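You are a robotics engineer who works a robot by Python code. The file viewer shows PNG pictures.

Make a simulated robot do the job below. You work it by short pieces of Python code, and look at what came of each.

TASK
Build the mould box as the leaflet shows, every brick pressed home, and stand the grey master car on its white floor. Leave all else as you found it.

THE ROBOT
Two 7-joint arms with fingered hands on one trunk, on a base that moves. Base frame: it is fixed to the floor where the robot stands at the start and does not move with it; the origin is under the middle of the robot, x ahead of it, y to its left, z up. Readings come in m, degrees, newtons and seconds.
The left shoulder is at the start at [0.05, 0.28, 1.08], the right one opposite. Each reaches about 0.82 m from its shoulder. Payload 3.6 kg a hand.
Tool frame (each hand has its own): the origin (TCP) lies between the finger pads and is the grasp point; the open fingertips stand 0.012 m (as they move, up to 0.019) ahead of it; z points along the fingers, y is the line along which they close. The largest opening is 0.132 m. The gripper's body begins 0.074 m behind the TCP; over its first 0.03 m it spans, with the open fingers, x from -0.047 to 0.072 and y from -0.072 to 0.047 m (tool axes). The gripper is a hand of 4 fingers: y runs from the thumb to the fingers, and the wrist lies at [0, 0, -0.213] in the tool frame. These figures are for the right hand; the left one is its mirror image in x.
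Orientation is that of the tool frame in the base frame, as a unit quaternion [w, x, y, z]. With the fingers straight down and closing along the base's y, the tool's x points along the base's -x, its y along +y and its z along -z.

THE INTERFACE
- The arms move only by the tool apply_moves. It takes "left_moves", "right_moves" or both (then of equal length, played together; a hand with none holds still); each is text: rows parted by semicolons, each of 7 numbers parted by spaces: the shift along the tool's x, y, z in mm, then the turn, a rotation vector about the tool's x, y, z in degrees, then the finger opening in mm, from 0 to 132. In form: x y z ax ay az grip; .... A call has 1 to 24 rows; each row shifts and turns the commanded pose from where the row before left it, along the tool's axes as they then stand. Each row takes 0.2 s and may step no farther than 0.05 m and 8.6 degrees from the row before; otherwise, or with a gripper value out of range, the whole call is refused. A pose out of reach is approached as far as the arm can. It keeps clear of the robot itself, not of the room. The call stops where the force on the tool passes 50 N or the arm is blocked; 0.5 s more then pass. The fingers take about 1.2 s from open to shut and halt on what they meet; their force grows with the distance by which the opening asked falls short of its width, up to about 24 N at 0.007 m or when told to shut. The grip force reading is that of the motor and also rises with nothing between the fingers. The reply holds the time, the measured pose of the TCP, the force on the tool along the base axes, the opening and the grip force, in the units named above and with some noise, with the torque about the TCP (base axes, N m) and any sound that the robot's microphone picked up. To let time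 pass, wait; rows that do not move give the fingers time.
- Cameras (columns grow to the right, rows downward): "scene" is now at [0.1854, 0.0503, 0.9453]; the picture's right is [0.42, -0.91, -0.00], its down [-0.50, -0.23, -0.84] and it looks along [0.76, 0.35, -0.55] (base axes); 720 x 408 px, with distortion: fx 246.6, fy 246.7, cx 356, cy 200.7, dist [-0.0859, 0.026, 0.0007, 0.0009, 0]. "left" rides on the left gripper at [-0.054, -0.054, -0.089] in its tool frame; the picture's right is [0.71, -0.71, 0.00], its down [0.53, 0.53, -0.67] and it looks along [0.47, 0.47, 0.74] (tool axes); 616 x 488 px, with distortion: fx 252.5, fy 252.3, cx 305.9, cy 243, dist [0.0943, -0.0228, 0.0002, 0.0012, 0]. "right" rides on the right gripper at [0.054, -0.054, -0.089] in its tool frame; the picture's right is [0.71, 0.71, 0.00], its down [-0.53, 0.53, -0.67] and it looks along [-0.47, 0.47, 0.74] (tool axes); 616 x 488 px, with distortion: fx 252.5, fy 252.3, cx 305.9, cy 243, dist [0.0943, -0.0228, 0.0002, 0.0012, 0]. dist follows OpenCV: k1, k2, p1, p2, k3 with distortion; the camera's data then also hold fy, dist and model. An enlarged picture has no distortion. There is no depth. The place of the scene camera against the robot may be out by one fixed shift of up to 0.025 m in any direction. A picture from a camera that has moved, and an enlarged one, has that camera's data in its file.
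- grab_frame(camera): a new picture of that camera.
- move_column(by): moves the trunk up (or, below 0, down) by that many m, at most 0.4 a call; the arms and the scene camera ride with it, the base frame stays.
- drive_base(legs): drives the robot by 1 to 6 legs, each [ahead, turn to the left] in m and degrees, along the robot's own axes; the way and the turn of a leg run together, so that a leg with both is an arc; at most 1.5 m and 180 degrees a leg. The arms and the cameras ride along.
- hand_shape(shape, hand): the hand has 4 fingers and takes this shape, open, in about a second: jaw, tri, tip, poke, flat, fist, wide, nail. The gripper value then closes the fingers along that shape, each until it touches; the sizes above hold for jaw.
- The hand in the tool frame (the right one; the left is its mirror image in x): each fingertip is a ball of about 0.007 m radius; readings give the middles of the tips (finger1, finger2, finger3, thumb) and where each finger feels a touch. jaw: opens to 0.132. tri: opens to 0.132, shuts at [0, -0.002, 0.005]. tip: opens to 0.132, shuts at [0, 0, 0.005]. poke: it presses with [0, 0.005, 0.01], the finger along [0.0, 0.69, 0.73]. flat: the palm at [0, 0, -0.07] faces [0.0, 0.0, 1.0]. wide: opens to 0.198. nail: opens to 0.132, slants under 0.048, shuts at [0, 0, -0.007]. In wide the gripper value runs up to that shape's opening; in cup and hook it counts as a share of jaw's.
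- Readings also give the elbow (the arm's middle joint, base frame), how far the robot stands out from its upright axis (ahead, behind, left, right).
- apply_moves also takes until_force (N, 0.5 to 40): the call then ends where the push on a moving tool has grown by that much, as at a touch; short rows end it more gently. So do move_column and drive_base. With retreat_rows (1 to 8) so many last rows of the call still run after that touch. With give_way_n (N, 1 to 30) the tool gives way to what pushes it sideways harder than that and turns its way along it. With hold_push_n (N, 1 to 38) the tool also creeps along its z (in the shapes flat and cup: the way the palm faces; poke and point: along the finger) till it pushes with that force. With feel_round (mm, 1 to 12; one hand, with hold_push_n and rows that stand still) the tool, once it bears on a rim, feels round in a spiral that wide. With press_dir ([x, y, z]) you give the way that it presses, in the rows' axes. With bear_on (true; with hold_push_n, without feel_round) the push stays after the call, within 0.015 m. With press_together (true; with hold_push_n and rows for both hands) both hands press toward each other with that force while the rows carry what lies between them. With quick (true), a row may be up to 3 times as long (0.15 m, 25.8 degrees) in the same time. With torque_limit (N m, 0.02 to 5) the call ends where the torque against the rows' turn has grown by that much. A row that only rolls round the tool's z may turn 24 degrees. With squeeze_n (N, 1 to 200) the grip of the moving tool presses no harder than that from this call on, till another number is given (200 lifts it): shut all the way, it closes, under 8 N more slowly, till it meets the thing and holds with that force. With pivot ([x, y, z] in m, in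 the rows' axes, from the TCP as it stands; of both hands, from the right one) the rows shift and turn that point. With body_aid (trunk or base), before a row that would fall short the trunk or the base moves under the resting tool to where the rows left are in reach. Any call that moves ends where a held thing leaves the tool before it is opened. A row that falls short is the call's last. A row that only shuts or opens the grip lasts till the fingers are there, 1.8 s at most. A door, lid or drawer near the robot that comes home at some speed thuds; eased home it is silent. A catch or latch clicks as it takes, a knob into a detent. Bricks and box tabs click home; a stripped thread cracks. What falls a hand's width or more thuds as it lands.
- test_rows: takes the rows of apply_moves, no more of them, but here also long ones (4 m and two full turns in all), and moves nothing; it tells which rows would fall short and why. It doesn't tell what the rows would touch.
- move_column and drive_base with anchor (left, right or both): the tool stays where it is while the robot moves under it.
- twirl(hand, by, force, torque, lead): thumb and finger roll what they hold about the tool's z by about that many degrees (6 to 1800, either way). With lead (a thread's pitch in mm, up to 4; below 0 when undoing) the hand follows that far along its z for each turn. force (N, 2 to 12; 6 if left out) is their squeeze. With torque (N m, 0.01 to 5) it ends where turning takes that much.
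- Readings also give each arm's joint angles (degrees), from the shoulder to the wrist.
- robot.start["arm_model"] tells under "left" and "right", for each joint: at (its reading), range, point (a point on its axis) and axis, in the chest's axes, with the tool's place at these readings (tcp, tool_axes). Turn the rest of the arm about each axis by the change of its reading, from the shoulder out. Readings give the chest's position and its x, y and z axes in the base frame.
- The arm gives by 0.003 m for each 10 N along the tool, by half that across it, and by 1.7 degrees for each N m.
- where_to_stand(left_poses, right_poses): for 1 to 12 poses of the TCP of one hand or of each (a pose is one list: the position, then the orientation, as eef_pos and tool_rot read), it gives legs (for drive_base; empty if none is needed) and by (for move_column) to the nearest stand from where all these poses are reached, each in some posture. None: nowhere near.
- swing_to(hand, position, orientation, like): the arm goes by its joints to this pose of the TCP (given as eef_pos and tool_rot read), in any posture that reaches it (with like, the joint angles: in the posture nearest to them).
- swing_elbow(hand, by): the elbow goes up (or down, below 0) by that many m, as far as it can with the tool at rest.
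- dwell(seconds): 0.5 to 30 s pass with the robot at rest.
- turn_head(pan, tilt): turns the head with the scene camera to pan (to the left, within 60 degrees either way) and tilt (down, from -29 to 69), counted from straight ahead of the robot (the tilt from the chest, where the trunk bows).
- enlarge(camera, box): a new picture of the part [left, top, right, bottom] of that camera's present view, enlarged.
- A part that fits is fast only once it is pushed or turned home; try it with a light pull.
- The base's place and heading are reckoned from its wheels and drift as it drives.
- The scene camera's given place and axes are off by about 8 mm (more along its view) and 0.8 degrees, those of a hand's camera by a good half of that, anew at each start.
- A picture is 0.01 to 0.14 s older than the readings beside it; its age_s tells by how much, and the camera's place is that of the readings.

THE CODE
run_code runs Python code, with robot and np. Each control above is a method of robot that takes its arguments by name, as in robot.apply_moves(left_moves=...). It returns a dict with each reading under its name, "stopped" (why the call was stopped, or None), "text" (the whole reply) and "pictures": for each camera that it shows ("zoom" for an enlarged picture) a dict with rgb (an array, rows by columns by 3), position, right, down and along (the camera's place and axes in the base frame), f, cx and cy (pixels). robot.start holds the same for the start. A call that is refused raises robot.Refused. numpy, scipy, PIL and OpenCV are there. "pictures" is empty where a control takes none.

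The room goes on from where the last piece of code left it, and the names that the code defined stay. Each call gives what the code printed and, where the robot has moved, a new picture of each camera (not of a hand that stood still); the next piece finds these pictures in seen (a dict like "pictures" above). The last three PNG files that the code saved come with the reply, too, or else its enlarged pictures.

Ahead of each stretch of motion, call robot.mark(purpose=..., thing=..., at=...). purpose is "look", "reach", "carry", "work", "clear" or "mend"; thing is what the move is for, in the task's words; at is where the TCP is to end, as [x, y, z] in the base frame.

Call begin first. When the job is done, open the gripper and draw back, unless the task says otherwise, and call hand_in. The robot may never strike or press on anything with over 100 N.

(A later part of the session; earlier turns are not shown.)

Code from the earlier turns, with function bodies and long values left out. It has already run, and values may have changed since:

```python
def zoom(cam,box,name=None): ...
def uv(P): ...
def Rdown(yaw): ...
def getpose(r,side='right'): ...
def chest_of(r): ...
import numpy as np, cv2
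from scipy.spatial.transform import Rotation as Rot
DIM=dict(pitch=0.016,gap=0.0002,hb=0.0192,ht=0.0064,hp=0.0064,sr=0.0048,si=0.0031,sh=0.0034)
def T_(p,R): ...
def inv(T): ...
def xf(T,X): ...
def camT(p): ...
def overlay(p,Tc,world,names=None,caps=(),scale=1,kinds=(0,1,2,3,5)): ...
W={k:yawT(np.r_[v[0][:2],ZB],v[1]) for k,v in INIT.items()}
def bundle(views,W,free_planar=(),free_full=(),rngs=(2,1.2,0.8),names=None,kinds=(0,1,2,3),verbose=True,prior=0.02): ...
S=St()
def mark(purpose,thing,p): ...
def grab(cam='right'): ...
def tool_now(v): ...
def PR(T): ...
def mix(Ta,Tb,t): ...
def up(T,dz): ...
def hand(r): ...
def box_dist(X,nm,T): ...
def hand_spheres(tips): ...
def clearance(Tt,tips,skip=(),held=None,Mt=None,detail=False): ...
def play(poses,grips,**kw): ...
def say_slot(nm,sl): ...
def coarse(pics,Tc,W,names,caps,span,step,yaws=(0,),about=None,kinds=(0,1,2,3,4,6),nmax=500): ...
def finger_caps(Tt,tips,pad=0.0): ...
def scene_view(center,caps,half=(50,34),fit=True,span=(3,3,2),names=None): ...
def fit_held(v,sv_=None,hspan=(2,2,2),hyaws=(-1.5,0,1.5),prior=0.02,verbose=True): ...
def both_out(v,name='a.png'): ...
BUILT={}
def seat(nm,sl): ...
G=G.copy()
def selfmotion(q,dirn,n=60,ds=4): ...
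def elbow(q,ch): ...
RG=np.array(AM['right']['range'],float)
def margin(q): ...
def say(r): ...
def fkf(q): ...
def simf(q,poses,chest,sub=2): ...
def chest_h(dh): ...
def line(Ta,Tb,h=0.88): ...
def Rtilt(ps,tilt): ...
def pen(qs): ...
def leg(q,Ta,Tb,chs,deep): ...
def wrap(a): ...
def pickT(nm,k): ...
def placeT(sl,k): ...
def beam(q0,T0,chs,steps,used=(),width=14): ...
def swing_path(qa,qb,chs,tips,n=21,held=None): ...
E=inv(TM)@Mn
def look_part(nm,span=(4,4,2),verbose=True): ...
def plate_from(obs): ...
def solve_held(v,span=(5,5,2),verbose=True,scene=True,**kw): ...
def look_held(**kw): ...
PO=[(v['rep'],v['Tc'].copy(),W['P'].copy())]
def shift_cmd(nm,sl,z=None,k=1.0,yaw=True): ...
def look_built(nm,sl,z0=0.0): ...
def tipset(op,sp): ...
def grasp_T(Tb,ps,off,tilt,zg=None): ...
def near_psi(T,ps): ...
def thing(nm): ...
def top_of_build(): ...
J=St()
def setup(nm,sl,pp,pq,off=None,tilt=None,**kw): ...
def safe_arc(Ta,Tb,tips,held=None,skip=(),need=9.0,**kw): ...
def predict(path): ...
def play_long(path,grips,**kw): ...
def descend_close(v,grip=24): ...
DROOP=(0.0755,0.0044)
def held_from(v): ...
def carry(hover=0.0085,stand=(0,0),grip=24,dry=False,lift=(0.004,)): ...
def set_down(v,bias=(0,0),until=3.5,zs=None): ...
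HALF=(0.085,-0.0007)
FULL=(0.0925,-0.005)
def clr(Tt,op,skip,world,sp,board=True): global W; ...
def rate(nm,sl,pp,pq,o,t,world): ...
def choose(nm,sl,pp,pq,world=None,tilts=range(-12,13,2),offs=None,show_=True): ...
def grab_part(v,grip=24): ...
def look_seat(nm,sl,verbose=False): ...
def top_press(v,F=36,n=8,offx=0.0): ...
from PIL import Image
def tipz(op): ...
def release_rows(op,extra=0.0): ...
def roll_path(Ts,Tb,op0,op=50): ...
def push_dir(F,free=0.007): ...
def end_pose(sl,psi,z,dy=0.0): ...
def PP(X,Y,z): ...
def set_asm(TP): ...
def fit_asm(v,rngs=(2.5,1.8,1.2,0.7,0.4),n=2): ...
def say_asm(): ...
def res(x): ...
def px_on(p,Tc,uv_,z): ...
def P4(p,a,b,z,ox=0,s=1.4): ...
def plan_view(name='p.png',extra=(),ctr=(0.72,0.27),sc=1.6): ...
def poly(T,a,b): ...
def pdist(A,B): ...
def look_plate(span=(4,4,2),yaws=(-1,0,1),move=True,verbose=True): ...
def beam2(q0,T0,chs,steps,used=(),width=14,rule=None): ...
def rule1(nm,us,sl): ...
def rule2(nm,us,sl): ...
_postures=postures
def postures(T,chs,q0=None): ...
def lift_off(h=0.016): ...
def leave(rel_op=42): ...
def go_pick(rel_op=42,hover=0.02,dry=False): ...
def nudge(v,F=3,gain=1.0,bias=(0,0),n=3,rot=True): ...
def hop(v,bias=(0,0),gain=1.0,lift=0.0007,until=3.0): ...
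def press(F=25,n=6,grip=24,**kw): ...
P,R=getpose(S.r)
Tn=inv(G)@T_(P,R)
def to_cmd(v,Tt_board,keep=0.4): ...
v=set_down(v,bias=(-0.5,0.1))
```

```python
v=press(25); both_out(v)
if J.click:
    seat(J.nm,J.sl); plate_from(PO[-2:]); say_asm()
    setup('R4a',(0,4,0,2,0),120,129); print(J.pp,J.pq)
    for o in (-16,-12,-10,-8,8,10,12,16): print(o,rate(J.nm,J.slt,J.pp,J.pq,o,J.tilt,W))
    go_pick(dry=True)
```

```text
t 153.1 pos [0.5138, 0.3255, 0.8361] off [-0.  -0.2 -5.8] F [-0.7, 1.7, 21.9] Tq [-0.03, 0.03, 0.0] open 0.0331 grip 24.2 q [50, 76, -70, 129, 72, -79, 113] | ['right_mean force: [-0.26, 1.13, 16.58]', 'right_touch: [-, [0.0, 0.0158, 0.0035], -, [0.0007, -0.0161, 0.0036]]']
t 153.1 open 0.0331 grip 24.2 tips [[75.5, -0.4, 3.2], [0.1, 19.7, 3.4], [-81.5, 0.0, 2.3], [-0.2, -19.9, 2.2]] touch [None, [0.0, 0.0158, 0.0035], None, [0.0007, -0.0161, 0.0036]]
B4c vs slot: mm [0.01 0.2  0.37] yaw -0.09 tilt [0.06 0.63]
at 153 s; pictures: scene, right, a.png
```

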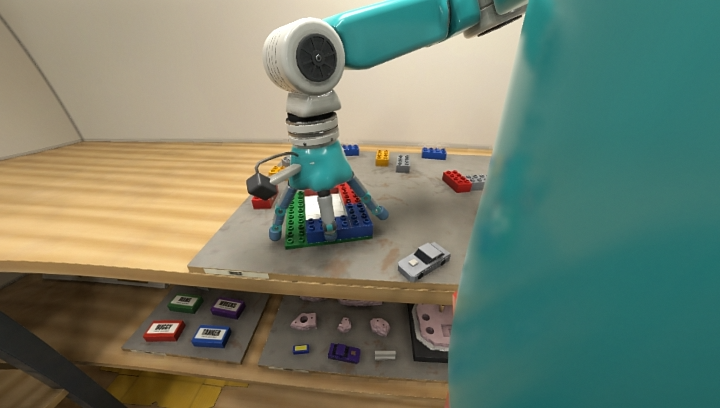

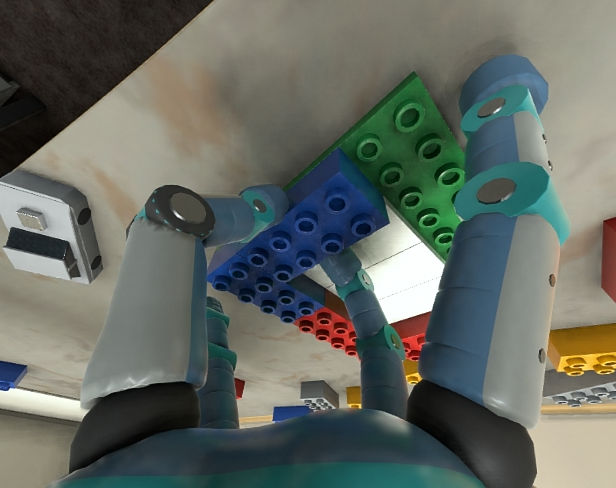

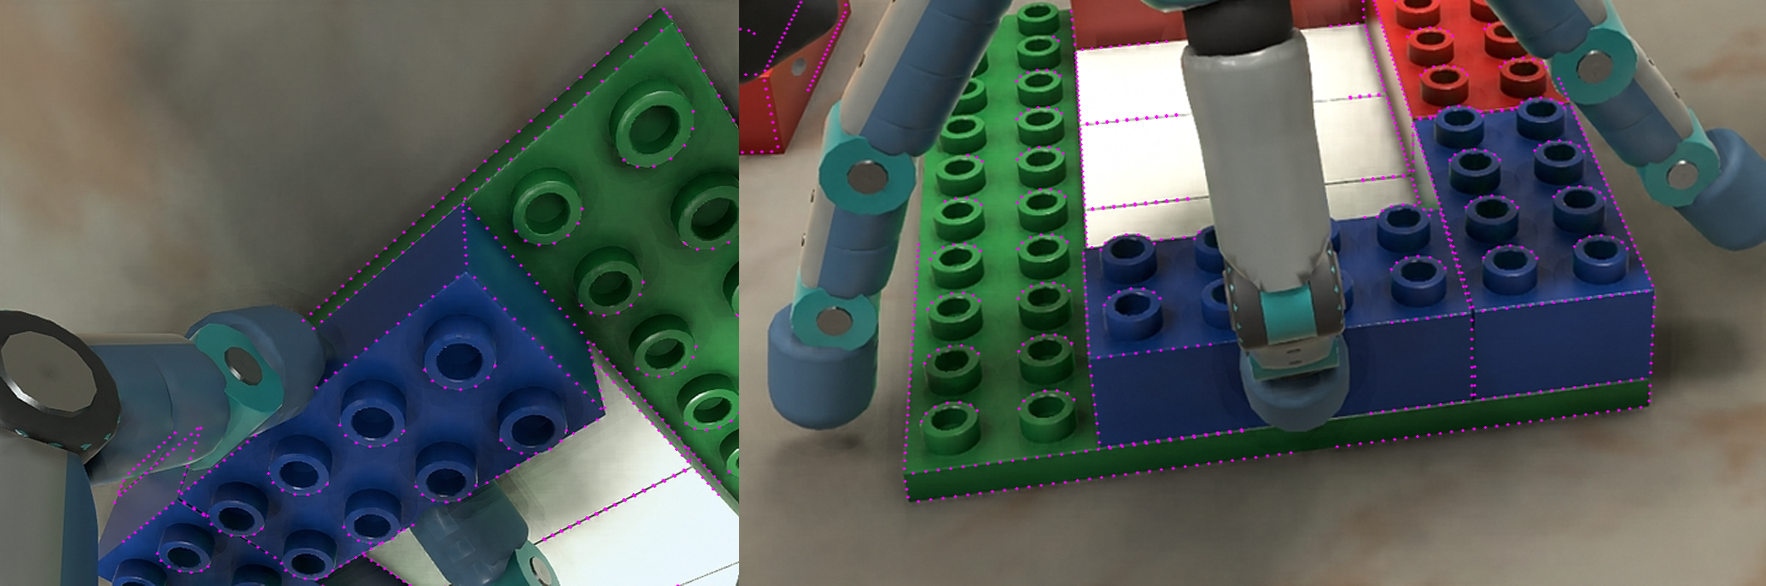

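```python
v=press(28,n=4); both_out(v)
if J.click:
    seat(J.nm,J.sl); plate_from(PO[-2:]); say_asm()
    setup('R4a',(0,4,0,2,0),120,129); print(J.pp,J.pq)
    for o in (-16,-12,-10,-8,8,10,12,16): print(o,rate(J.nm,J.slt,J.pp,J.pq,o,J.tilt,W))
    go_pick(dry=True)
```

```text
t 154.1 pos [0.5148, 0.3271, 0.8334] off [ 1.   1.4 -2.7] F [0.1, 2.1, 25.2] Tq [-0.03, 0.05, -0.03] open 0.0351 grip 24.3 q [49, 76, -70, 129, 71, -78, 112] | ['right_mean force: [0.23, 2.11, 23.85]', 'right_touch: [-, [-0.0001, 0.0156, 0.0021], -, [0.0002, -0.016, 0.0029]]', 'heard: click']
t 154.1 open 0.0351 grip 24.3 tips [[75.5, -0.4, 3.2], [0.5, 18.2, 2.0], [-81.5, 0.0, 2.3], [0.0, -20.5, 2.9]] touch [None, [-0.0001, 0.0156, 0.0021], None, [0.0002, -0.016, 0.0029]]
B4c vs slot: mm [-0.    0.26  0.17] yaw -0.10 tilt [ 0.09 -0.19]
plate [578.9 376.  816. ] yaw 37.6 slopes [0. 0.] corners [(0, 0, 0.0), (0, 8, 0.0), (10, 0, 0.0), (10, 8, 0.0)]
R4a (0, 4, 0, 2, 0) 119 128 off 12 tilt 0 score 13.7 {'pick': (3.5, 'Y4a', 2), 'down': (5.1, 'R4d', 3), 'home': (0.9, 'T4b', 3), 'off': (2.9, 'T4b', 3)}
118.86191478652324 127.59631308076678
-16 (-105.5, None)
-12 (-106.4, None)
-10 (-106.4, None)
-8 (-106.4, None)
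8 (9.34, {'pick': (1.7, 'Y4a', 2), 'down': (1.3, 'R4d', 3), 'home': (0.2, 'R4d', 3), 'off': (0.7, 'R4d', 3)})
10 (13.8, {'pick': (2.5, 'Y4a', 2), 'down': (3.2, 'R4d', 3), 'home': (0.9, 'T4b', 3), 'off': (2.6, 'R4d', 3)})
12 (13.66, {'pick': (3.5, 'Y4a', 2), 'down': (5.1, 'R4d', 3), 'home': (0.9, 'T4b', 3), 'off': (2.9, 'T4b', 3)})
16 (13.379999999999999, {'pick': (6.4, 'Y4a', 2), 'down': (6.3, 'T4b', 3), 'home': (0.9, 'T4b', 3), 'off': (2.9, 'T4b', 3)})
arc h 0.875 clear 12.3 rows 12 ([60, 63, -71, 92, 82, -75, 8], 'least margin 14 (j4)', 'err 0.1')
at 154 s; pictures: scene, a.png
```

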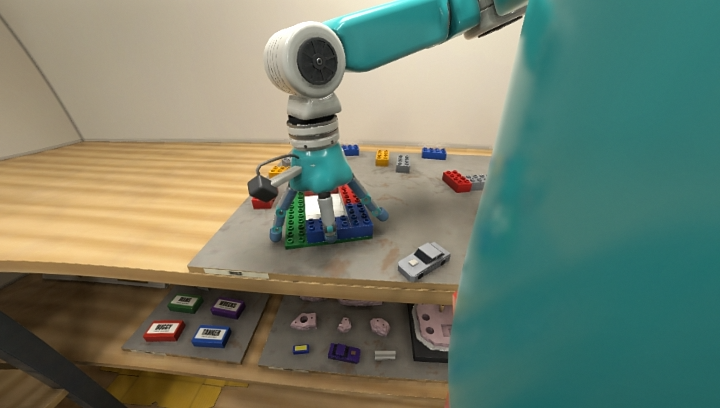

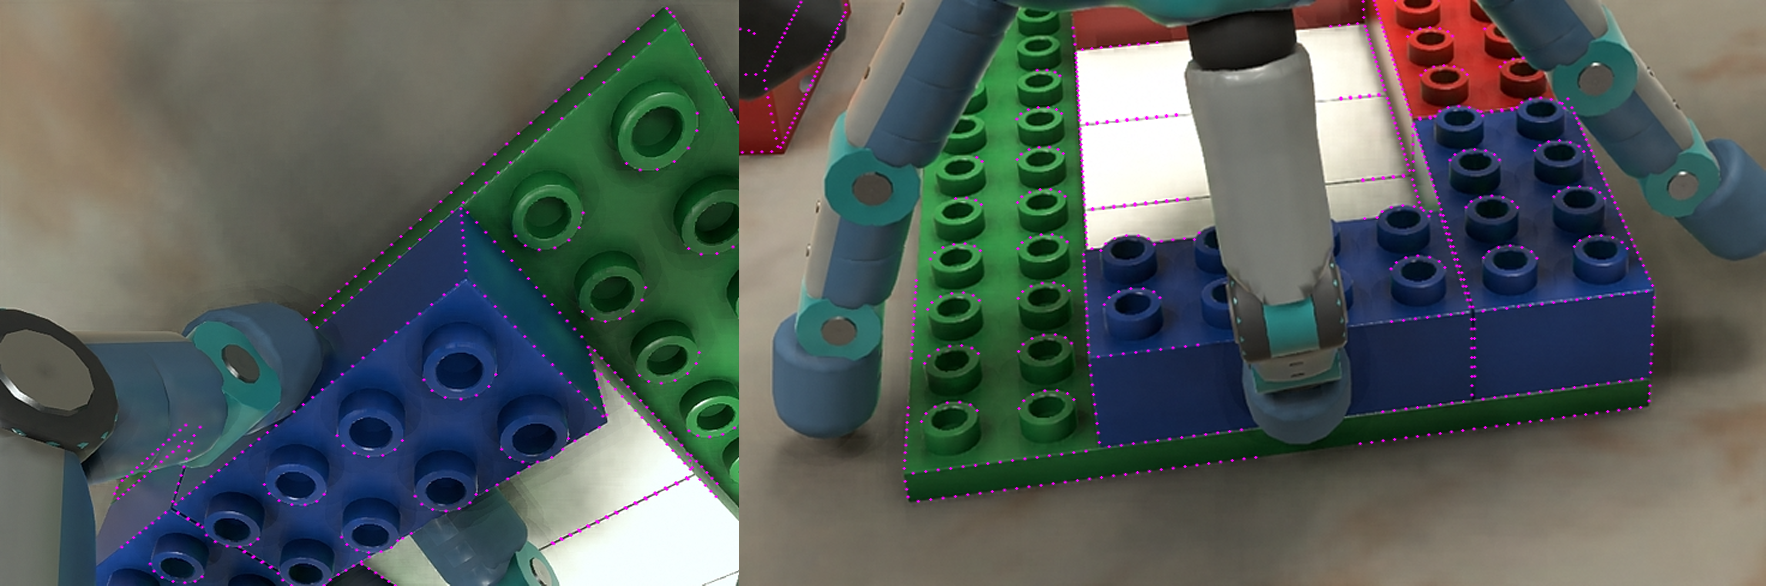

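```python
J.off=0.012
v=go_pick()
if v: v=grab_part(v)
if v: v=carry(stand=(0.0,0.004))
```

```text
arc h 0.875 clear 12.3 rows 12 ([60, 63, -71, 92, 82, -75, 8], 'least margin 14 (j4)', 'err 0.1')
t 157.8 pos [0.5432, 0.4882, 0.8554] off [ 0.5 -0.1  0.6] F [-0.7, 0.0, -0.2] Tq [-0.02, -0.01, -0.02] open 0.0415 grip 0.1 q [62, 65, -70, 95, 83, -77, 8] | []
fit px: {'R4a': (0.41, 311)}
R4a seen off by [-0.7 -1.6 -0.6] yaw -0.22 in tool ([-9.81, -0.57, 42.73], 'yaw -179.60', 'zaxis deg', [0.06, 0.03])
t 159.9 pos [0.5415, 0.4873, 0.8347] off [ 0.2  0.6 -0.2] F [0.4, -0.7, -0.3] Tq [-0.01, 0.01, 0.01] open 0.029 grip 18.5 q [60, 64, -71, 94, 82, -75, 9] | ['right_touch: [-, [0.0002, 0.0161, 0.0036], -, [0.0004, -0.0149, 0.0044]]']
t 159.9 open 0.029 grip 18.5 tips [[86.6, -0.2, -1.8], [-0.3, 19.8, 4.4], [-87.8, 0.7, -2.8], [-0.8, -19.3, 3.8]] touch [None, [0.0002, 0.0161, 0.0036], None, [0.0004, -0.0149, 0.0044]]
fit px: {'R4a': (0.58, 298)}
R4a seen off by [-1.5  1.4  0.6] yaw -0.76 in tool ([-12.66, 0.97, 21.8], 'yaw -179.34', 'zaxis deg', [-0.03, 0.02])
arc h 0.861 clear 14.9 rows 7 ([55, 73, -72, 106, 79, -71, 3], 'least margin 36 (j4)', 'err 0.3')
t 161.7 pos [0.5586, 0.4289, 0.8485] off [-0.2 -0.7 -0.5] F [0.1, -0.5, -0.4] Tq [0.0, -0.04, -0.01] open 0.0289 grip 16.5 q [56, 75, -70, 108, 81, -74, 3] | ['right_touch: [-, [-0.0002, 0.0172, 0.0035], -, [0.0002, -0.0151, 0.0043]]']
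t 161.7 open 0.0289 grip 16.5 tips [[84.6, -0.4, -0.8], [-0.3, 19.8, 4.4], [-76.3, 0.1, 2.9], [-0.8, -19.3, 3.8]] touch [None, [-0.0002, 0.0172, 0.0035], None, [0.0002, -0.0151, 0.0043]]
coarse [0. 0. 0.] 0.665 0.792
fit px: {'P': (0.58, 459), 'R4d': (0.29, 170), 'T4b': (0.19, 110), 'T4c': (0.11, 40), 'T4a': (0.09, 128), 'R6a': (0.47, 151), 'B4c': (1.22, 6)}
fit px: {'R4a': (0.31, 617)}
held moved by ([-0.7, -0.5, 0.4], [-0.39, 0.92, 0.49])
vision-cmd ([1.3, 0.1, -1.4], [0.08, 0.04, -0.24]) in tool ([-11.95, 0.45, 21.4], 'yaw -179.83', 'zaxis deg', [-0.95, 0.41])
R4a vs slot: mm [0.33 2.71 7.5 ] yaw 0.25 tilt [0.89 0.31]
at 162 s; pictures: scene, right, a.png
```

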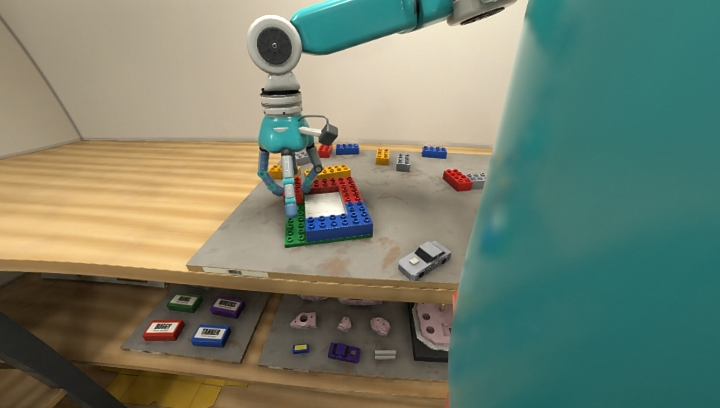

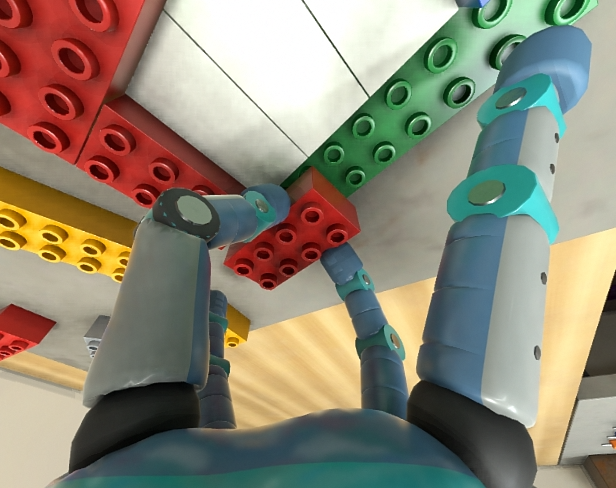

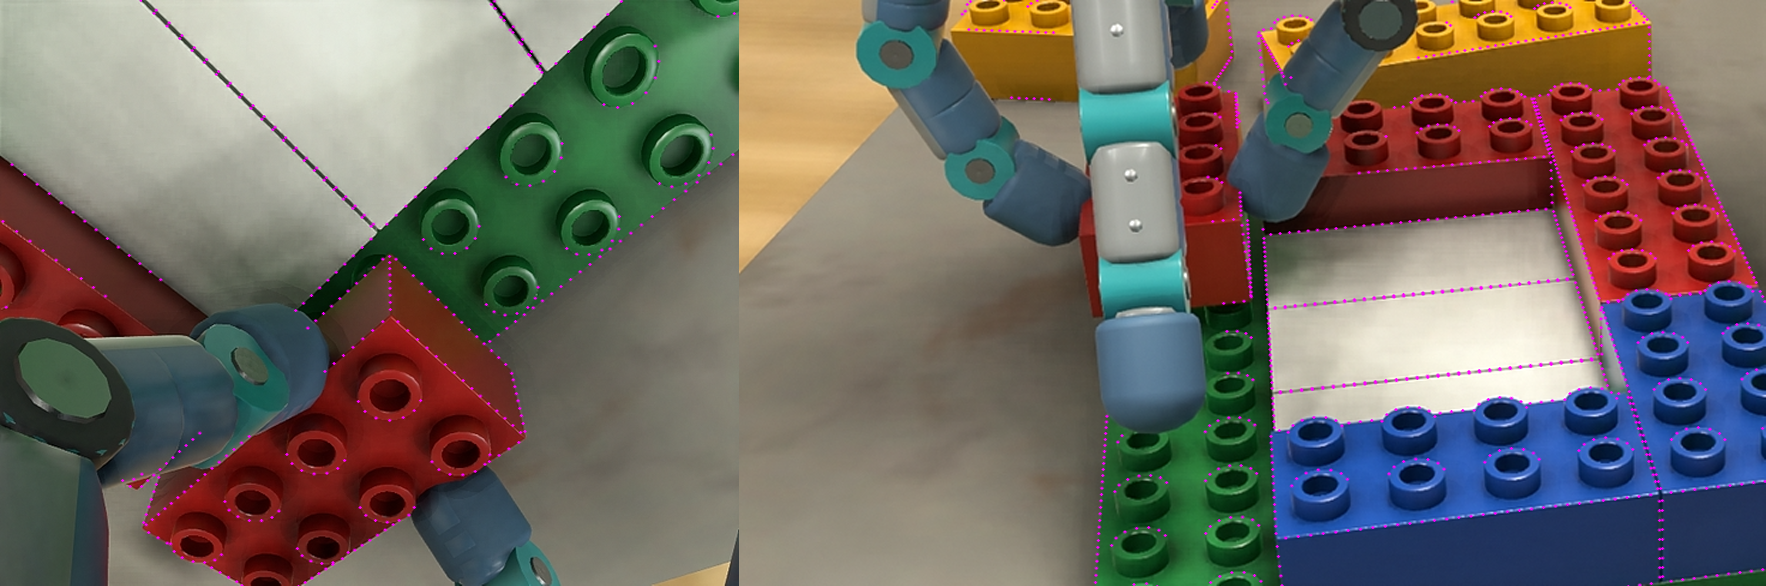

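```python
v=set_down(v,bias=(0,0.0)); both_out(v)
```

```text
t 163.8 pos [0.561, 0.4271, 0.845] off [1.1 0.5 4. ] F [-1.6, 0.3, 3.4] Tq [0.02, 0.02, 0.0] open 0.0291 grip 17.1 q [55, 75, -70, 109, 80, -72, 4] | ['right_touch: [-, [0.0005, 0.0168, 0.0035], -, [-0.0004, -0.015, 0.0043]]', "stopped in row 7 (right hand): the force on the tool changed by as much as was asked; the commanded pose now lies on the row's line, as far along as the tool got"]
R4a vs slot: mm [ 0.08 -0.04  3.45] yaw 0.04 tilt [-0.27 -0.01]
([-12.1, 0.63, 21.0], 'yaw -179.77', 'zaxis deg', [-0.44, 0.48])
at 164 s; pictures: scene, right, a.png
```

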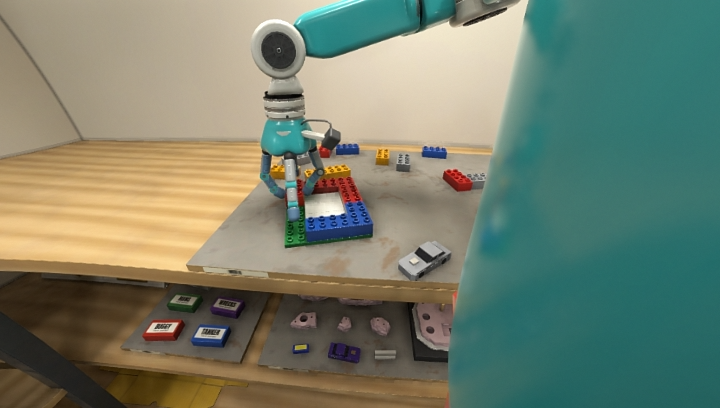

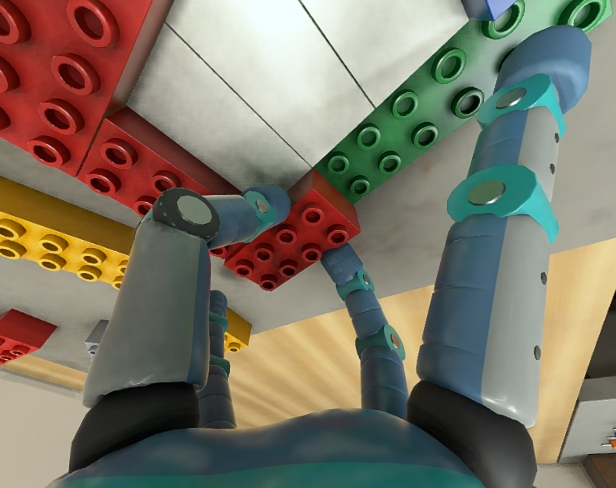

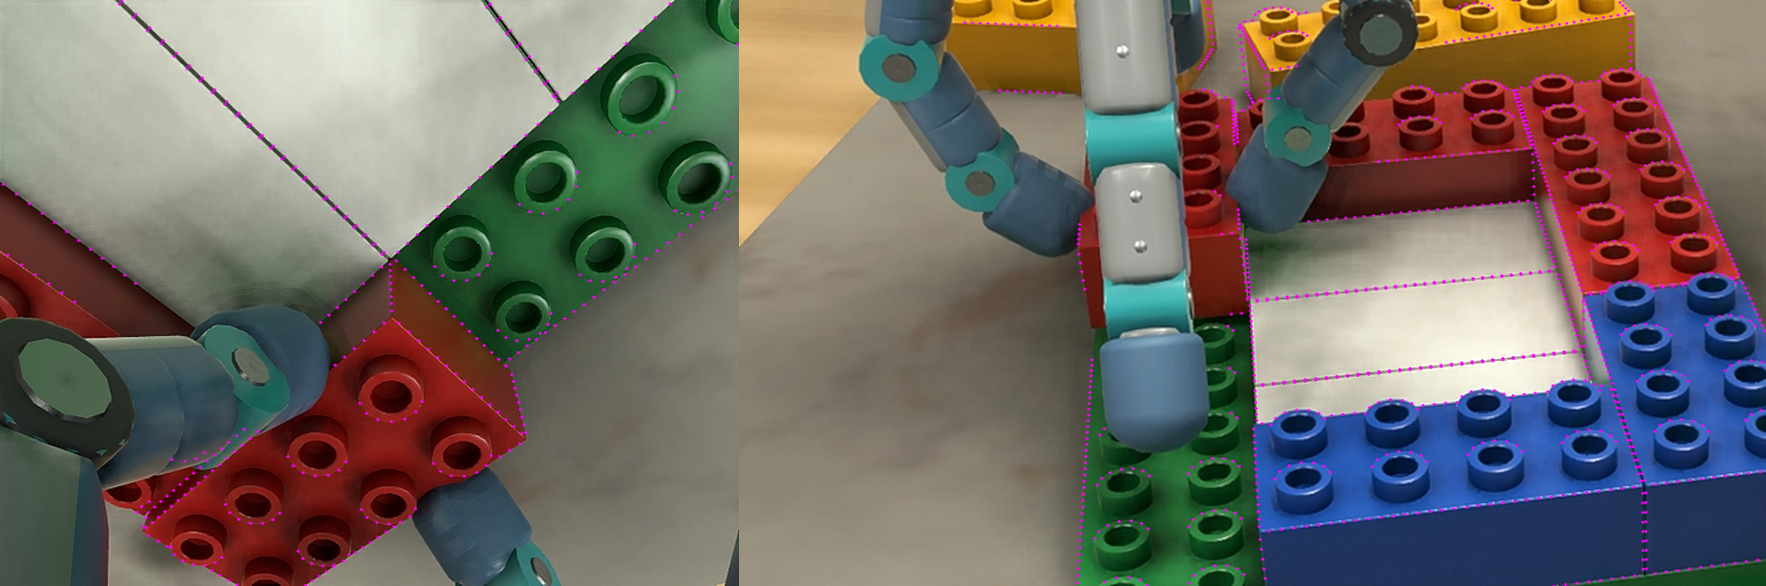

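```python
ENDT=lambda op,sp=(0.086,-0.001),z=0.005: [[sp[0],0,sp[1]],[0,op/2000+.007,z],[-sp[0],0,sp[1]],[0,-op/2000-.007,z]]
def end_pose(z,dy=0.0):
    """tool pose with the bottoms of both tips z over the top face of the seated brick"""
    Tq=W['P']@J.sl; R=Rtilt(J.pe,J.te); c=Tq[:3,3]+Tq[:3,1]*dy+[0,0,z+DIM['hb']+0.0073]
    return T_(c-R[:,2]*0.005,R)
def plan_top(d):
    J.pe=near_psi(W['P']@J.sl,J.pq)+d; J.eop=53 if J.nm[1]=='6' else 21; best=None
    for te in (0,2,-2,4,-4):
        J.te=te; T=up(end_pose(0),-0.0035); X,R,I=hand_spheres(ENDT(J.eop,(0.084,0.0),0.0018)); m=(I==0)|(I==2); Xw=xf(T,X[m])
        c=min((box_dist(Xw,k,W[k])-R[m]).min() for k in W if k!=J.nm)*1e3
        sc=min(c,2.5)-abs(te)*0.1
        if best is None or sc>best[0]: best=(sc,te,c)
    J.te=best[1]; print('top press psi %.1f tilt %d idle clear %.1f'%(wrap(J.pe),J.te,best[2]))
def to_top(d,dry=False):
    plate_from(PO[-1:]); plan_top(d); W[J.nm]=up(W['P']@J.sl,0.0034)
    Tb=G@end_pose(0.0034+0.004+0.003)
    p0,g0,Ts=release_rows(42); p0,g0=(p0[1:],g0[1:]) if abs(S.r['right_wrist_force'][2])<8 else (p0,g0)
    Rb0=Tb[:3,:3]@Rot.from_euler('z',d,degrees=True).as_matrix()     # the hover's tilt is taken before the roll only in part
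    Rv=G[:3,:3]@Rdown(J.pe-d); path=[]; gr=[]
    for kz,kx,kr in ((0.3,0.0,0.1),(0.72,0.25,0.5),(1.0,0.75,1.0)):
        T=mix(Ts,T_(Tb[:3,3],Rv),kr); T[:2,3]=Ts[:2,3]+(Tb[:2,3]-Ts[:2,3])*kx; T[2,3]=Ts[2,3]+(Tb[2,3]+0.001-Ts[2,3])*kz; path.append(PR(T)); gr.append(42)
    s=np.sign(d)
    for a,g in ((8,42),(31.5,(42+J.eop)/2),(55.2,J.eop),(78.9,J.eop)):
        path.append((Tb[:3,3]+[0,0,0.002],G[:3,:3]@Rdown(J.pe-d+s*a))); gr.append(g)
    T1=T_(*path[-1]); path+=[PR(mix(T1,Tb,0.65)),PR(Tb)]; gr+=[J.eop]*2
    print(predict(p0+path),[clearance(inv(G)@T_(*p),tipset(g,FULL))[:2] for p,g in zip(path,gr)])
    if dry: return
    S.held=None; mark('work',thing(J.nm),Tb[:3,3]-[0,0,0.013])
    r=play(p0+path,g0+gr)
    if r['stopped']: return None
    v=look_seat(J.nm,J.sl,z0=0.0034); print('tool over slot',np.round((inv(W['P']@J.sl)@tool_now(v))[:3,3]*1e3,1)); return v
def look_seat(nm,sl,verbose=False,z0=0.0017):
    """fit a part that is on its studs: start from its slot and search the height"""
    full=grab('right'); boxes=[[170,70,440,284],[170,190,440,404],[0,0,330,260],[290,0,616,260]]
    v=dict(pics=[zoom('right',b) for b in boxes],rep=camT(full),full=full,tips=S.r['right_fingertips'])
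    v['Tc']=inv(G)@v['rep']@E; near=[k for k in W if k=='P' or k in BUILT]; W[nm]=up(W['P']@sl,z0)
    v['caps']=finger_caps(tool_now(v),v['tips'])
    D,s=coarse(v['pics'],v['Tc'],W,near,v['caps'],(4,4,2),1.0,nmax=350); v['Tc']=inv(D)@v['Tc']
    D2,s2=coarse(v['pics'],v['Tc'],W,near,v['caps'],(1.5,1.5,1.5),0.5,yaws=(-.5,0,.5),about=W[nm][:3,3],nmax=350); v['Tc']=inv(D2)@v['Tc']
    u=dict(v,names=near); bundle([u],W,rngs=(0.9,0.6,0.4),kinds=(0,1,2,3,4,6),verbose=verbose); v['Tc']=u['Tc']; v['caps']=finger_caps(tool_now(v),v['tips'])
    hk=S.held; S.held=nm; S.Mh=inv(v['Tc'])@W[nm]; v['sv']=scene_view(W[nm][:3,3]*.6+W['P'][:3,3]*.4,v['caps'],names=near,span=(4,4,2))
    fit_held(v,v['sv'],hspan=(0,0,2.4),hyaws=(0,),verbose=verbose); S.held=hk; PO.append((v['rep'],v['Tc'].copy(),W['P'].copy())); say_slot(nm,sl); return v
def top(v,F=None,n=None):
    F=F or (38 if J.nm[1]=='6' else 30); n=n or (8 if J.nm[1]=='6' else 7)
    Tt=to_cmd(v,end_pose(0.0034+0.0012))
    r=play([PR(mix(S.cmd,Tt,0.7)),PR(Tt)],J.eop)
    r=play([PR(S.cmd)]*n,J.eop,hold_push_n=F,press_dir=push_dir(F)); hand(r); J.click='click' in r['text']
    v=look_seat(J.nm,J.sl,z0=0.0 if J.click else 0.0017); print('tool over slot',np.round((inv(W['P']@J.sl)@tool_now(v))[:3,3]*1e3,1)); return v
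to_top(-90,dry=True); to_top(90,dry=True)
```

```text
top press psi 37.7 tilt -4 idle clear 4.6
([57, 72, -67, 104, 83, -80, 91], 'least margin 35 (j6)', 'err 0.1') [(5.5, 'R4a'), (9.2, 'R4a'), (9.2, 'R4d'), (10.5, 'R4d'), (7.1, 'R4a'), (5.4, 'R4a'), (5.7, 'R4a'), (4.9, 'R4a'), (4.7, 'R4a')]
top press psi -142.3 tilt 4 idle clear 4.6
([61, 73, -73, 104, 84, -77, -88], 'least margin 35 (j4)', 'err 0.1') [(5.5, 'R4a'), (9.2, 'R4a'), (9.2, 'R4d'), (8.7, 'R4d'), (7.1, 'R4a'), (5.4, 'R4a'), (5.7, 'R4a'), (4.9, 'R4a'), (4.7, 'R4a')]
at 164 s; pictures: scene
```

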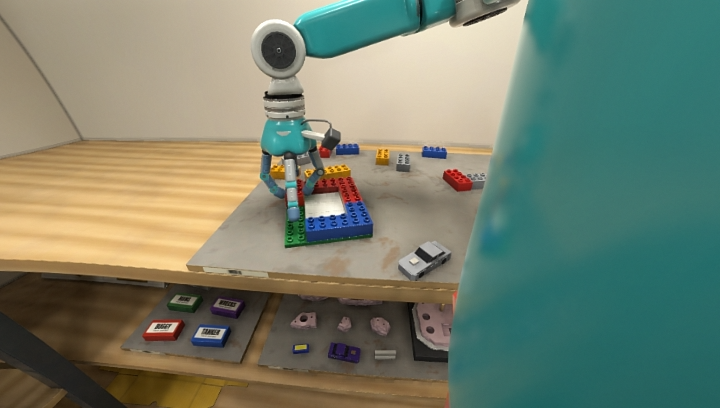

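```python
v=to_top(90); both_out(v)
```

```text
top press psi -142.3 tilt 4 idle clear 4.6
([61, 73, -73, 104, 84, -77, -88], 'least margin 35 (j4)', 'err 0.1') [(5.5, 'R4a'), (9.2, 'R4a'), (9.2, 'R4d'), (8.7, 'R4d'), (7.1, 'R4a'), (5.4, 'R4a'), (5.7, 'R4a'), (4.9, 'R4a'), (4.7, 'R4a')]
t 166.5 pos [0.5705, 0.4342, 0.8615] off [ 1.7 -0.5  0.9] F [-0.4, -0.7, 0.3] Tq [-0.01, 0.01, 0.0] open 0.0209 grip 0.2 q [60, 73, -72, 105, 84, -78, -88] | []
R4a vs slot: mm [-0.01 -0.11  3.42] yaw 0.16 tilt [-0.31  0.18]
tool over slot [-1.4  1.8 41.4]
at 166 s; pictures: scene, right, a.png
```

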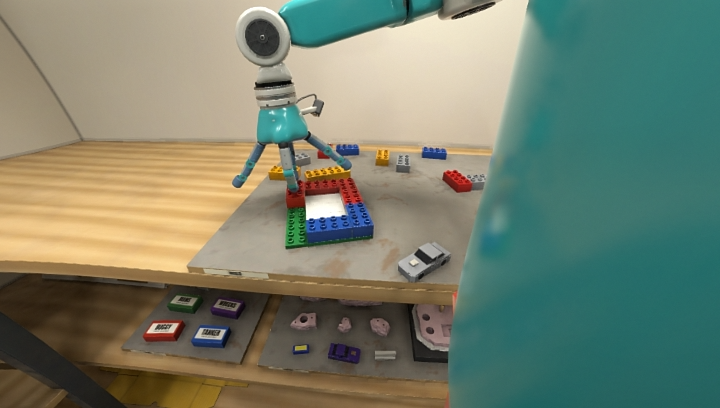

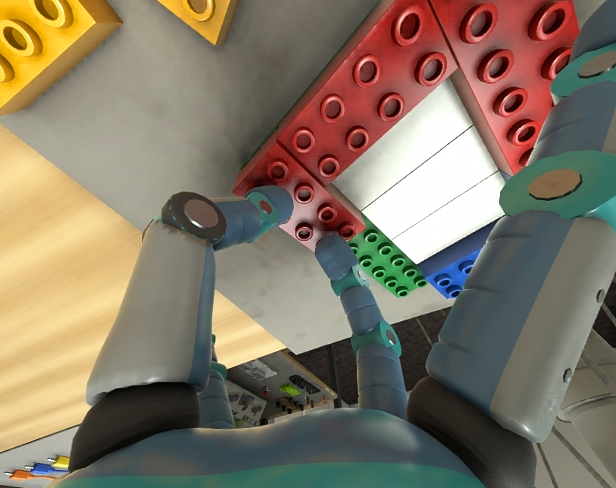

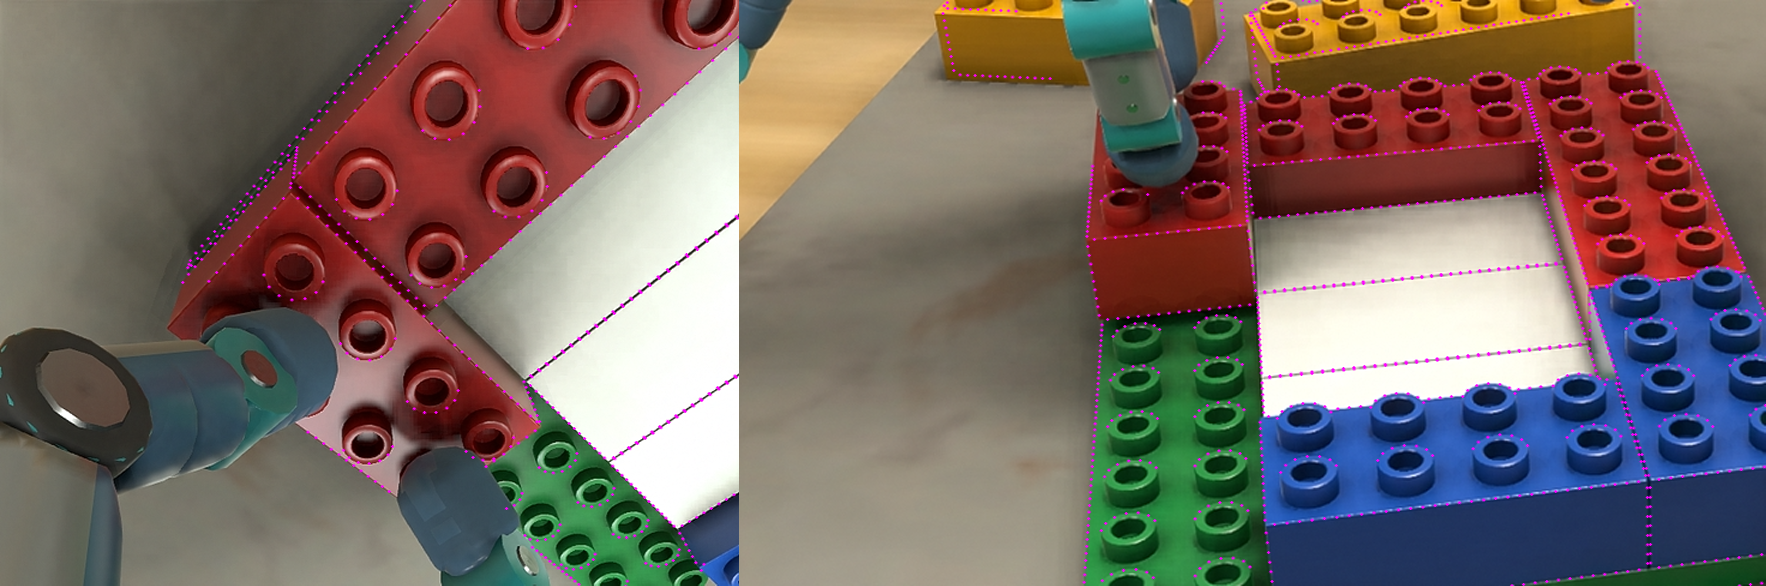

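```python
v=top(v); both_out(v)
```

```text
t 167.2 pos [0.5716, 0.4343, 0.8559] off [-0.2  0.1  0.1] F [-0.2, 0.1, -0.6] Tq [-0.01, 0.03, 0.02] open 0.0209 grip 0.1 q [60, 73, -72, 104, 83, -78, -88] | []
t 169.1 pos [0.5709, 0.4344, 0.8468] off [-0.9  0.2 -9. ] F [-3.0, -0.2, 28.5] Tq [0.1, 0.05, -0.03] open 0.0247 grip 12.8 q [58, 73, -72, 104, 81, -75, -88] | ['right_mean force: [-0.98, 0.02, 19.62]', 'right_touch: [-, [-0.0006, 0.0105, 0.0079], -, [-0.0009, -0.0105, 0.0081]]', 'heard: click']
t 169.1 open 0.0247 grip 12.8 tips [[82.2, 0.4, 0.8], [0.7, 12.0, 0.7], [-84.2, 0.1, 0.2], [0.1, -10.6, 0.6]] touch [None, [-0.0006, 0.0105, 0.0079], None, [-0.0009, -0.0105, 0.0081]]
R4a vs slot: mm [-0.01 -0.14 -0.03] yaw 0.21 tilt [0.05 0.42]
tool over slot [-0.6  0.6 27.3]
at 169 s; pictures: scene, right, a.png
```

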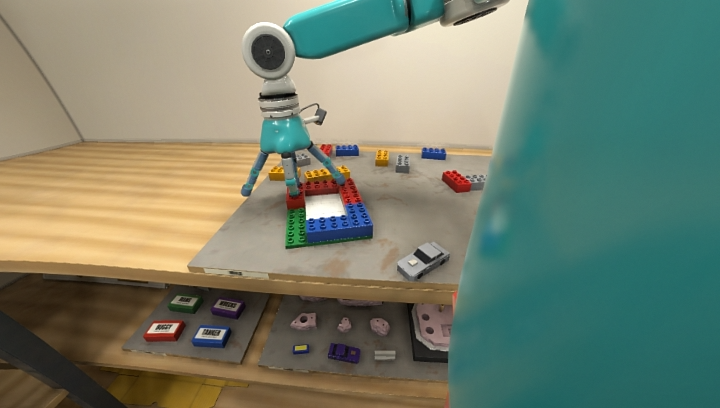

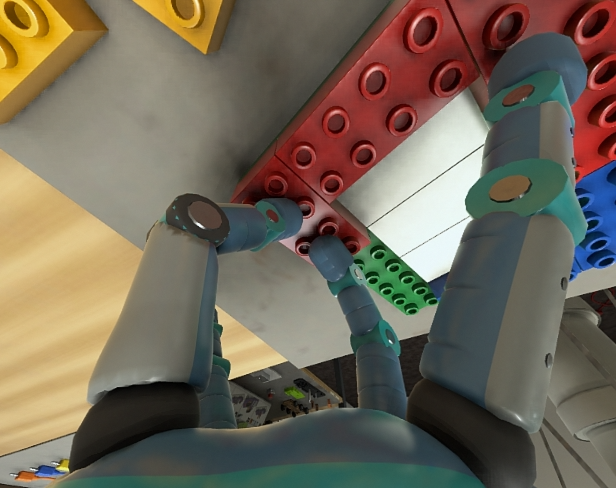

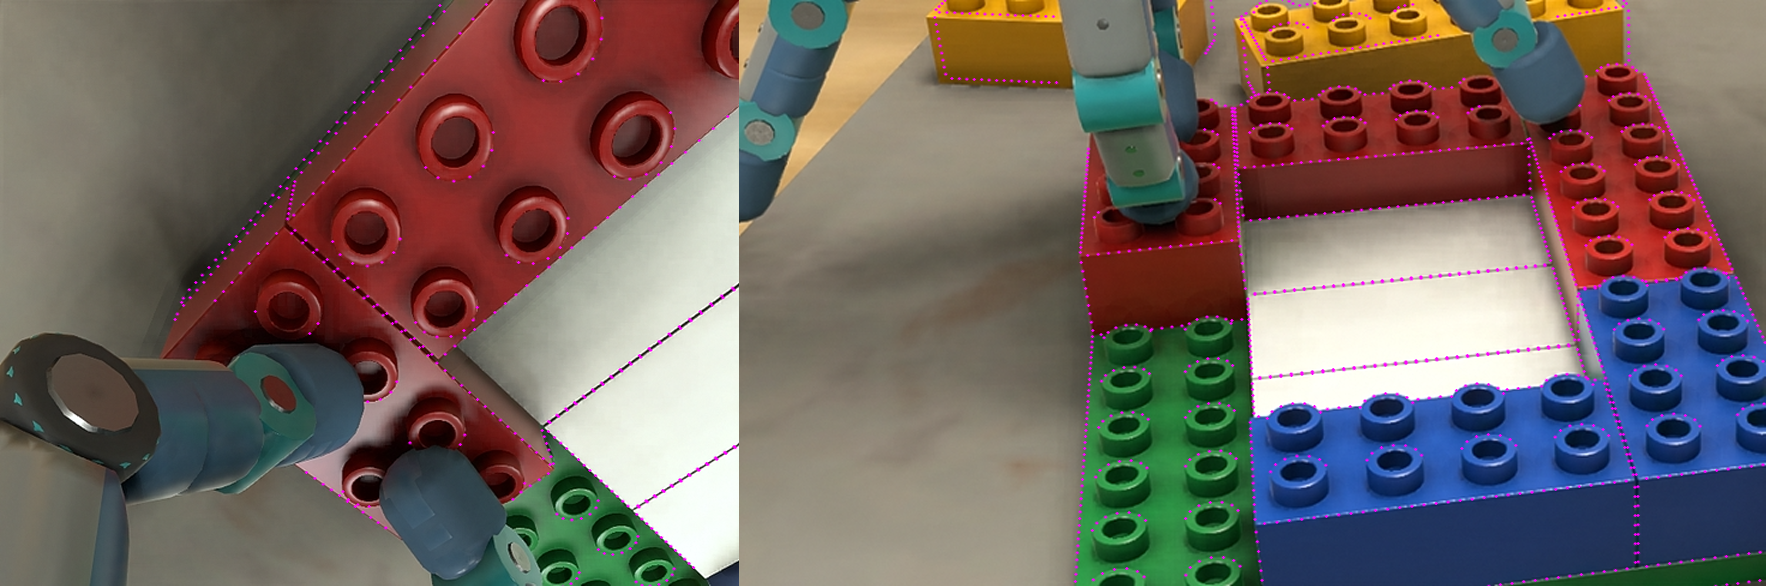

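```python
seat(J.nm,J.sl)
def lift_off(h=0.016,more=5):
    """after a press from above: ease off, spread the tips a little, straight up"""
    p0,g0,Ts=release_rows(S.grip); mark('clear',thing(J.nm),Ts[:3,3]+[0,0,h]); g=S.grip+more
    r=play([p0[1],PR(up(Ts,h*0.3)),PR(up(Ts,h))],g); hand(r); S.free=True
    v=look_plate(span=(4,4,3),yaws=(0,),verbose=False); say_asm(); print('tool over slot',np.round((inv(W['P']@J.sl)@tool_now(v))[:3,3]*1e3,1)); return v
v=lift_off()
Image.fromarray(overlay(v['full'],v['Tc'],W,caps=v['caps'],scale=1.5,kinds=(0,1,2,3))).save('a.png')
setup('B6a',(4,10,0,2,0),137,129); print(J.pp,J.pq)
for t in (6,8,10,12): print(t,[(o,rate(J.nm,J.slt,J.pp,J.pq,o,t,W)[0]) for o in (-12,-8,-4,0,4,8,12)])
```

```text
t 170.2 pos [0.5702, 0.4335, 0.8659] off [-0.7 -0.9  1.1] F [0.0, -0.3, 0.2] Tq [0.01, 0.0, 0.02] open 0.0255 grip 0.0 q [60, 74, -71, 106, 84, -78, -88] | []
t 170.2 open 0.0255 grip 0.0 tips [[92.3, 0.0, -4.8], [0.0, 20.3, 5.6], [-96.3, -0.2, -8.6], [-0.4, -20.4, 5.8]] touch None
plate [580.5 376.5 816. ] yaw 36.7 slopes [0. 0.] corners [(0, 0, 0.0), (0, 8, 0.0), (10, 0, 0.0), (10, 8, 0.0)]
tool over slot [-4.   0.4 45.9]
B6a (4, 10, 0, 2, 0) 136 127 off -4 tilt -10 score 12.9 {'pick': (4.3, 'board', 0), 'down': (4.6, 'R4a', 2), 'home': (0.3, 'R4a', 2), 'off': (1.7, 'R4a', 2)}
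136.1967449074634 126.70522977876324
6 [(-12, -106.8), (-8, -106.8), (-4, -106.8), (0, -106.8), (4, -106.8), (8, -106.8), (12, -106.8)]
8 [(-12, -106.9), (-8, -106.9), (-4, -106.9), (0, -106.9), (4, -106.9), (8, -106.9), (12, -106.9)]
10 [(-12, -107.2), (-8, -107.2), (-4, -107.2), (0, -107.2), (4, -107.2), (8, -107.2), (12, -107.2)]
12 [(-12, -107.7), (-8, -107.7), (-4, -107.7), (0, -107.7), (4, -107.7), (8, -107.7), (12, -107.7)]
at 170 s; pictures: scene, right, a.png
```

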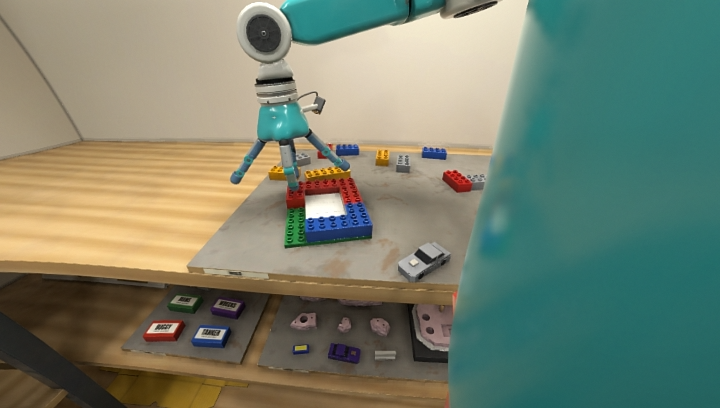

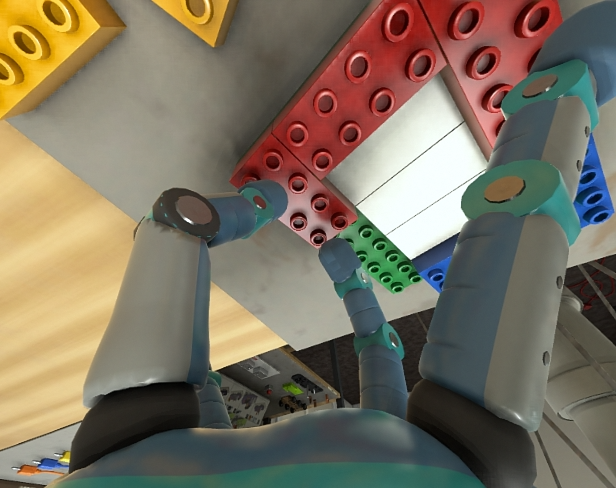

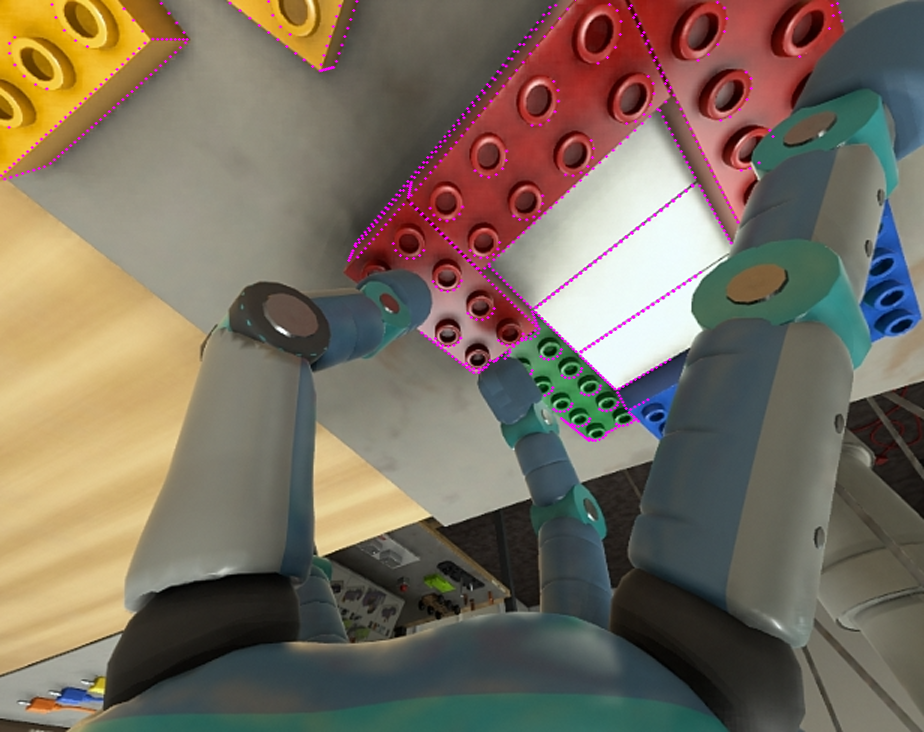

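```python
chs=chest_of(S.r); qn=np.array(S.r['right_joint angles'])
Tg=G@grasp_T(W[J.nm],J.pp,J.off,J.tilt)
Th=up(Tg,0.075); Tstart=up(S.cmd,0.05)
qs,_=simf(qn,[PR(Tstart)],chs); qa=qs[-1]
cands,e=_postures(Th,chs,np.array([-3,134,-112,130,70,22,-48.])); print(len(cands),e)
rows=[]
for q_ in cands[::4]:
    sp=swing_path(qa,q_,chs,tipset(26,FULL)); qd,ed=simf(q_,[PR(up(Tg,0.04)),PR(up(Tg,0.0)),PR(up(Tg,-0.003)),PR(up(Tg,0.04)),PR(Th)],chs)
    mg=np.minimum(qd-RG[:,0],RG[:,1]-qd).min(0)
    print(q_.round().astype(int).tolist(),'margin %.0f j%d'%(mg.min(),mg.argmin()+1),'err %.1f'%(ed*1e3),'low %.3f'%sp[:,4].min(),'maxtilt %.0f'%sp[:,3].max(),'u %.2f..%.2f v %.2f..%.2f z..%.2f'%(sp[:,0].min(),sp[:,0].max(),sp[:,1].min(),sp[:,1].max(),sp[:,2].max()),'elbow',sp[-1,5:].round(2), 'dq',np.abs(q_-qa).max().round())
print(qa.round(), uv(Tg[:3,3]), uv(S.cmd[:3,3]))
```

```text
31 1.4530882851935095e-07
[-63, 133, -74, 134, 95, 59, -64] margin 2 j1 err 1.2 low 0.723 maxtilt 16 u -0.20..0.34 v 0.64..0.69 z..0.91 elbow [0.16 0.71 1.3 ] dq 142.0
[-51, 132, -83, 134, 93, 54, -65] margin 10 j4 err 1.2 low 0.724 maxtilt 15 u -0.20..0.34 v 0.64..0.69 z..0.91 elbow [0.17 0.7  1.32] dq 137.0
[-39, 132, -93, 134, 91, 49, -65] margin 10 j4 err 1.2 low 0.727 maxtilt 14 u -0.20..0.34 v 0.64..0.69 z..0.91 elbow [0.18 0.69 1.34] dq 133.0
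[-28, 133, -102, 134, 88, 45, -65] margin 10 j4 err 1.1 low 0.730 maxtilt 13 u -0.20..0.34 v 0.64..0.69 z..0.91 elbow [0.19 0.68 1.35] dq 128.0
[-16, 134, -110, 134, 85, 40, -64] margin 10 j4 err 0.9 low 0.736 maxtilt 11 u -0.20..0.34 v 0.64..0.70 z..0.91 elbow [0.21 0.66 1.36] dq 123.0
[-4, 136, -118, 133, 82, 34, -63] margin 10 j2 err 0.7 low 0.745 maxtilt 10 u -0.20..0.34 v 0.64..0.71 z..0.91 elbow [0.22 0.64 1.38] dq 117.0
[5, 138, -124, 133, 78, 29, -61] margin 8 j2 err 0.6 low 0.753 maxtilt 10 u -0.20..0.34 v 0.64..0.72 z..0.91 elbow [0.24 0.63 1.38] dq 112.0
[15, 142, -130, 132, 71, 23, -57] margin 5 j3 err 5.0 low 0.767 maxtilt 10 u -0.20..0.34 v 0.64..0.74 z..0.91 elbow [0.26 0.6  1.39] dq 106.0
[ 64.  77. -69. 107.  88. -83. -88.] [0.3378 0.6382 0.8347] [-0.1973  0.6897  0.8648]
at 170 s; pictures: none, as the robot has not moved
```

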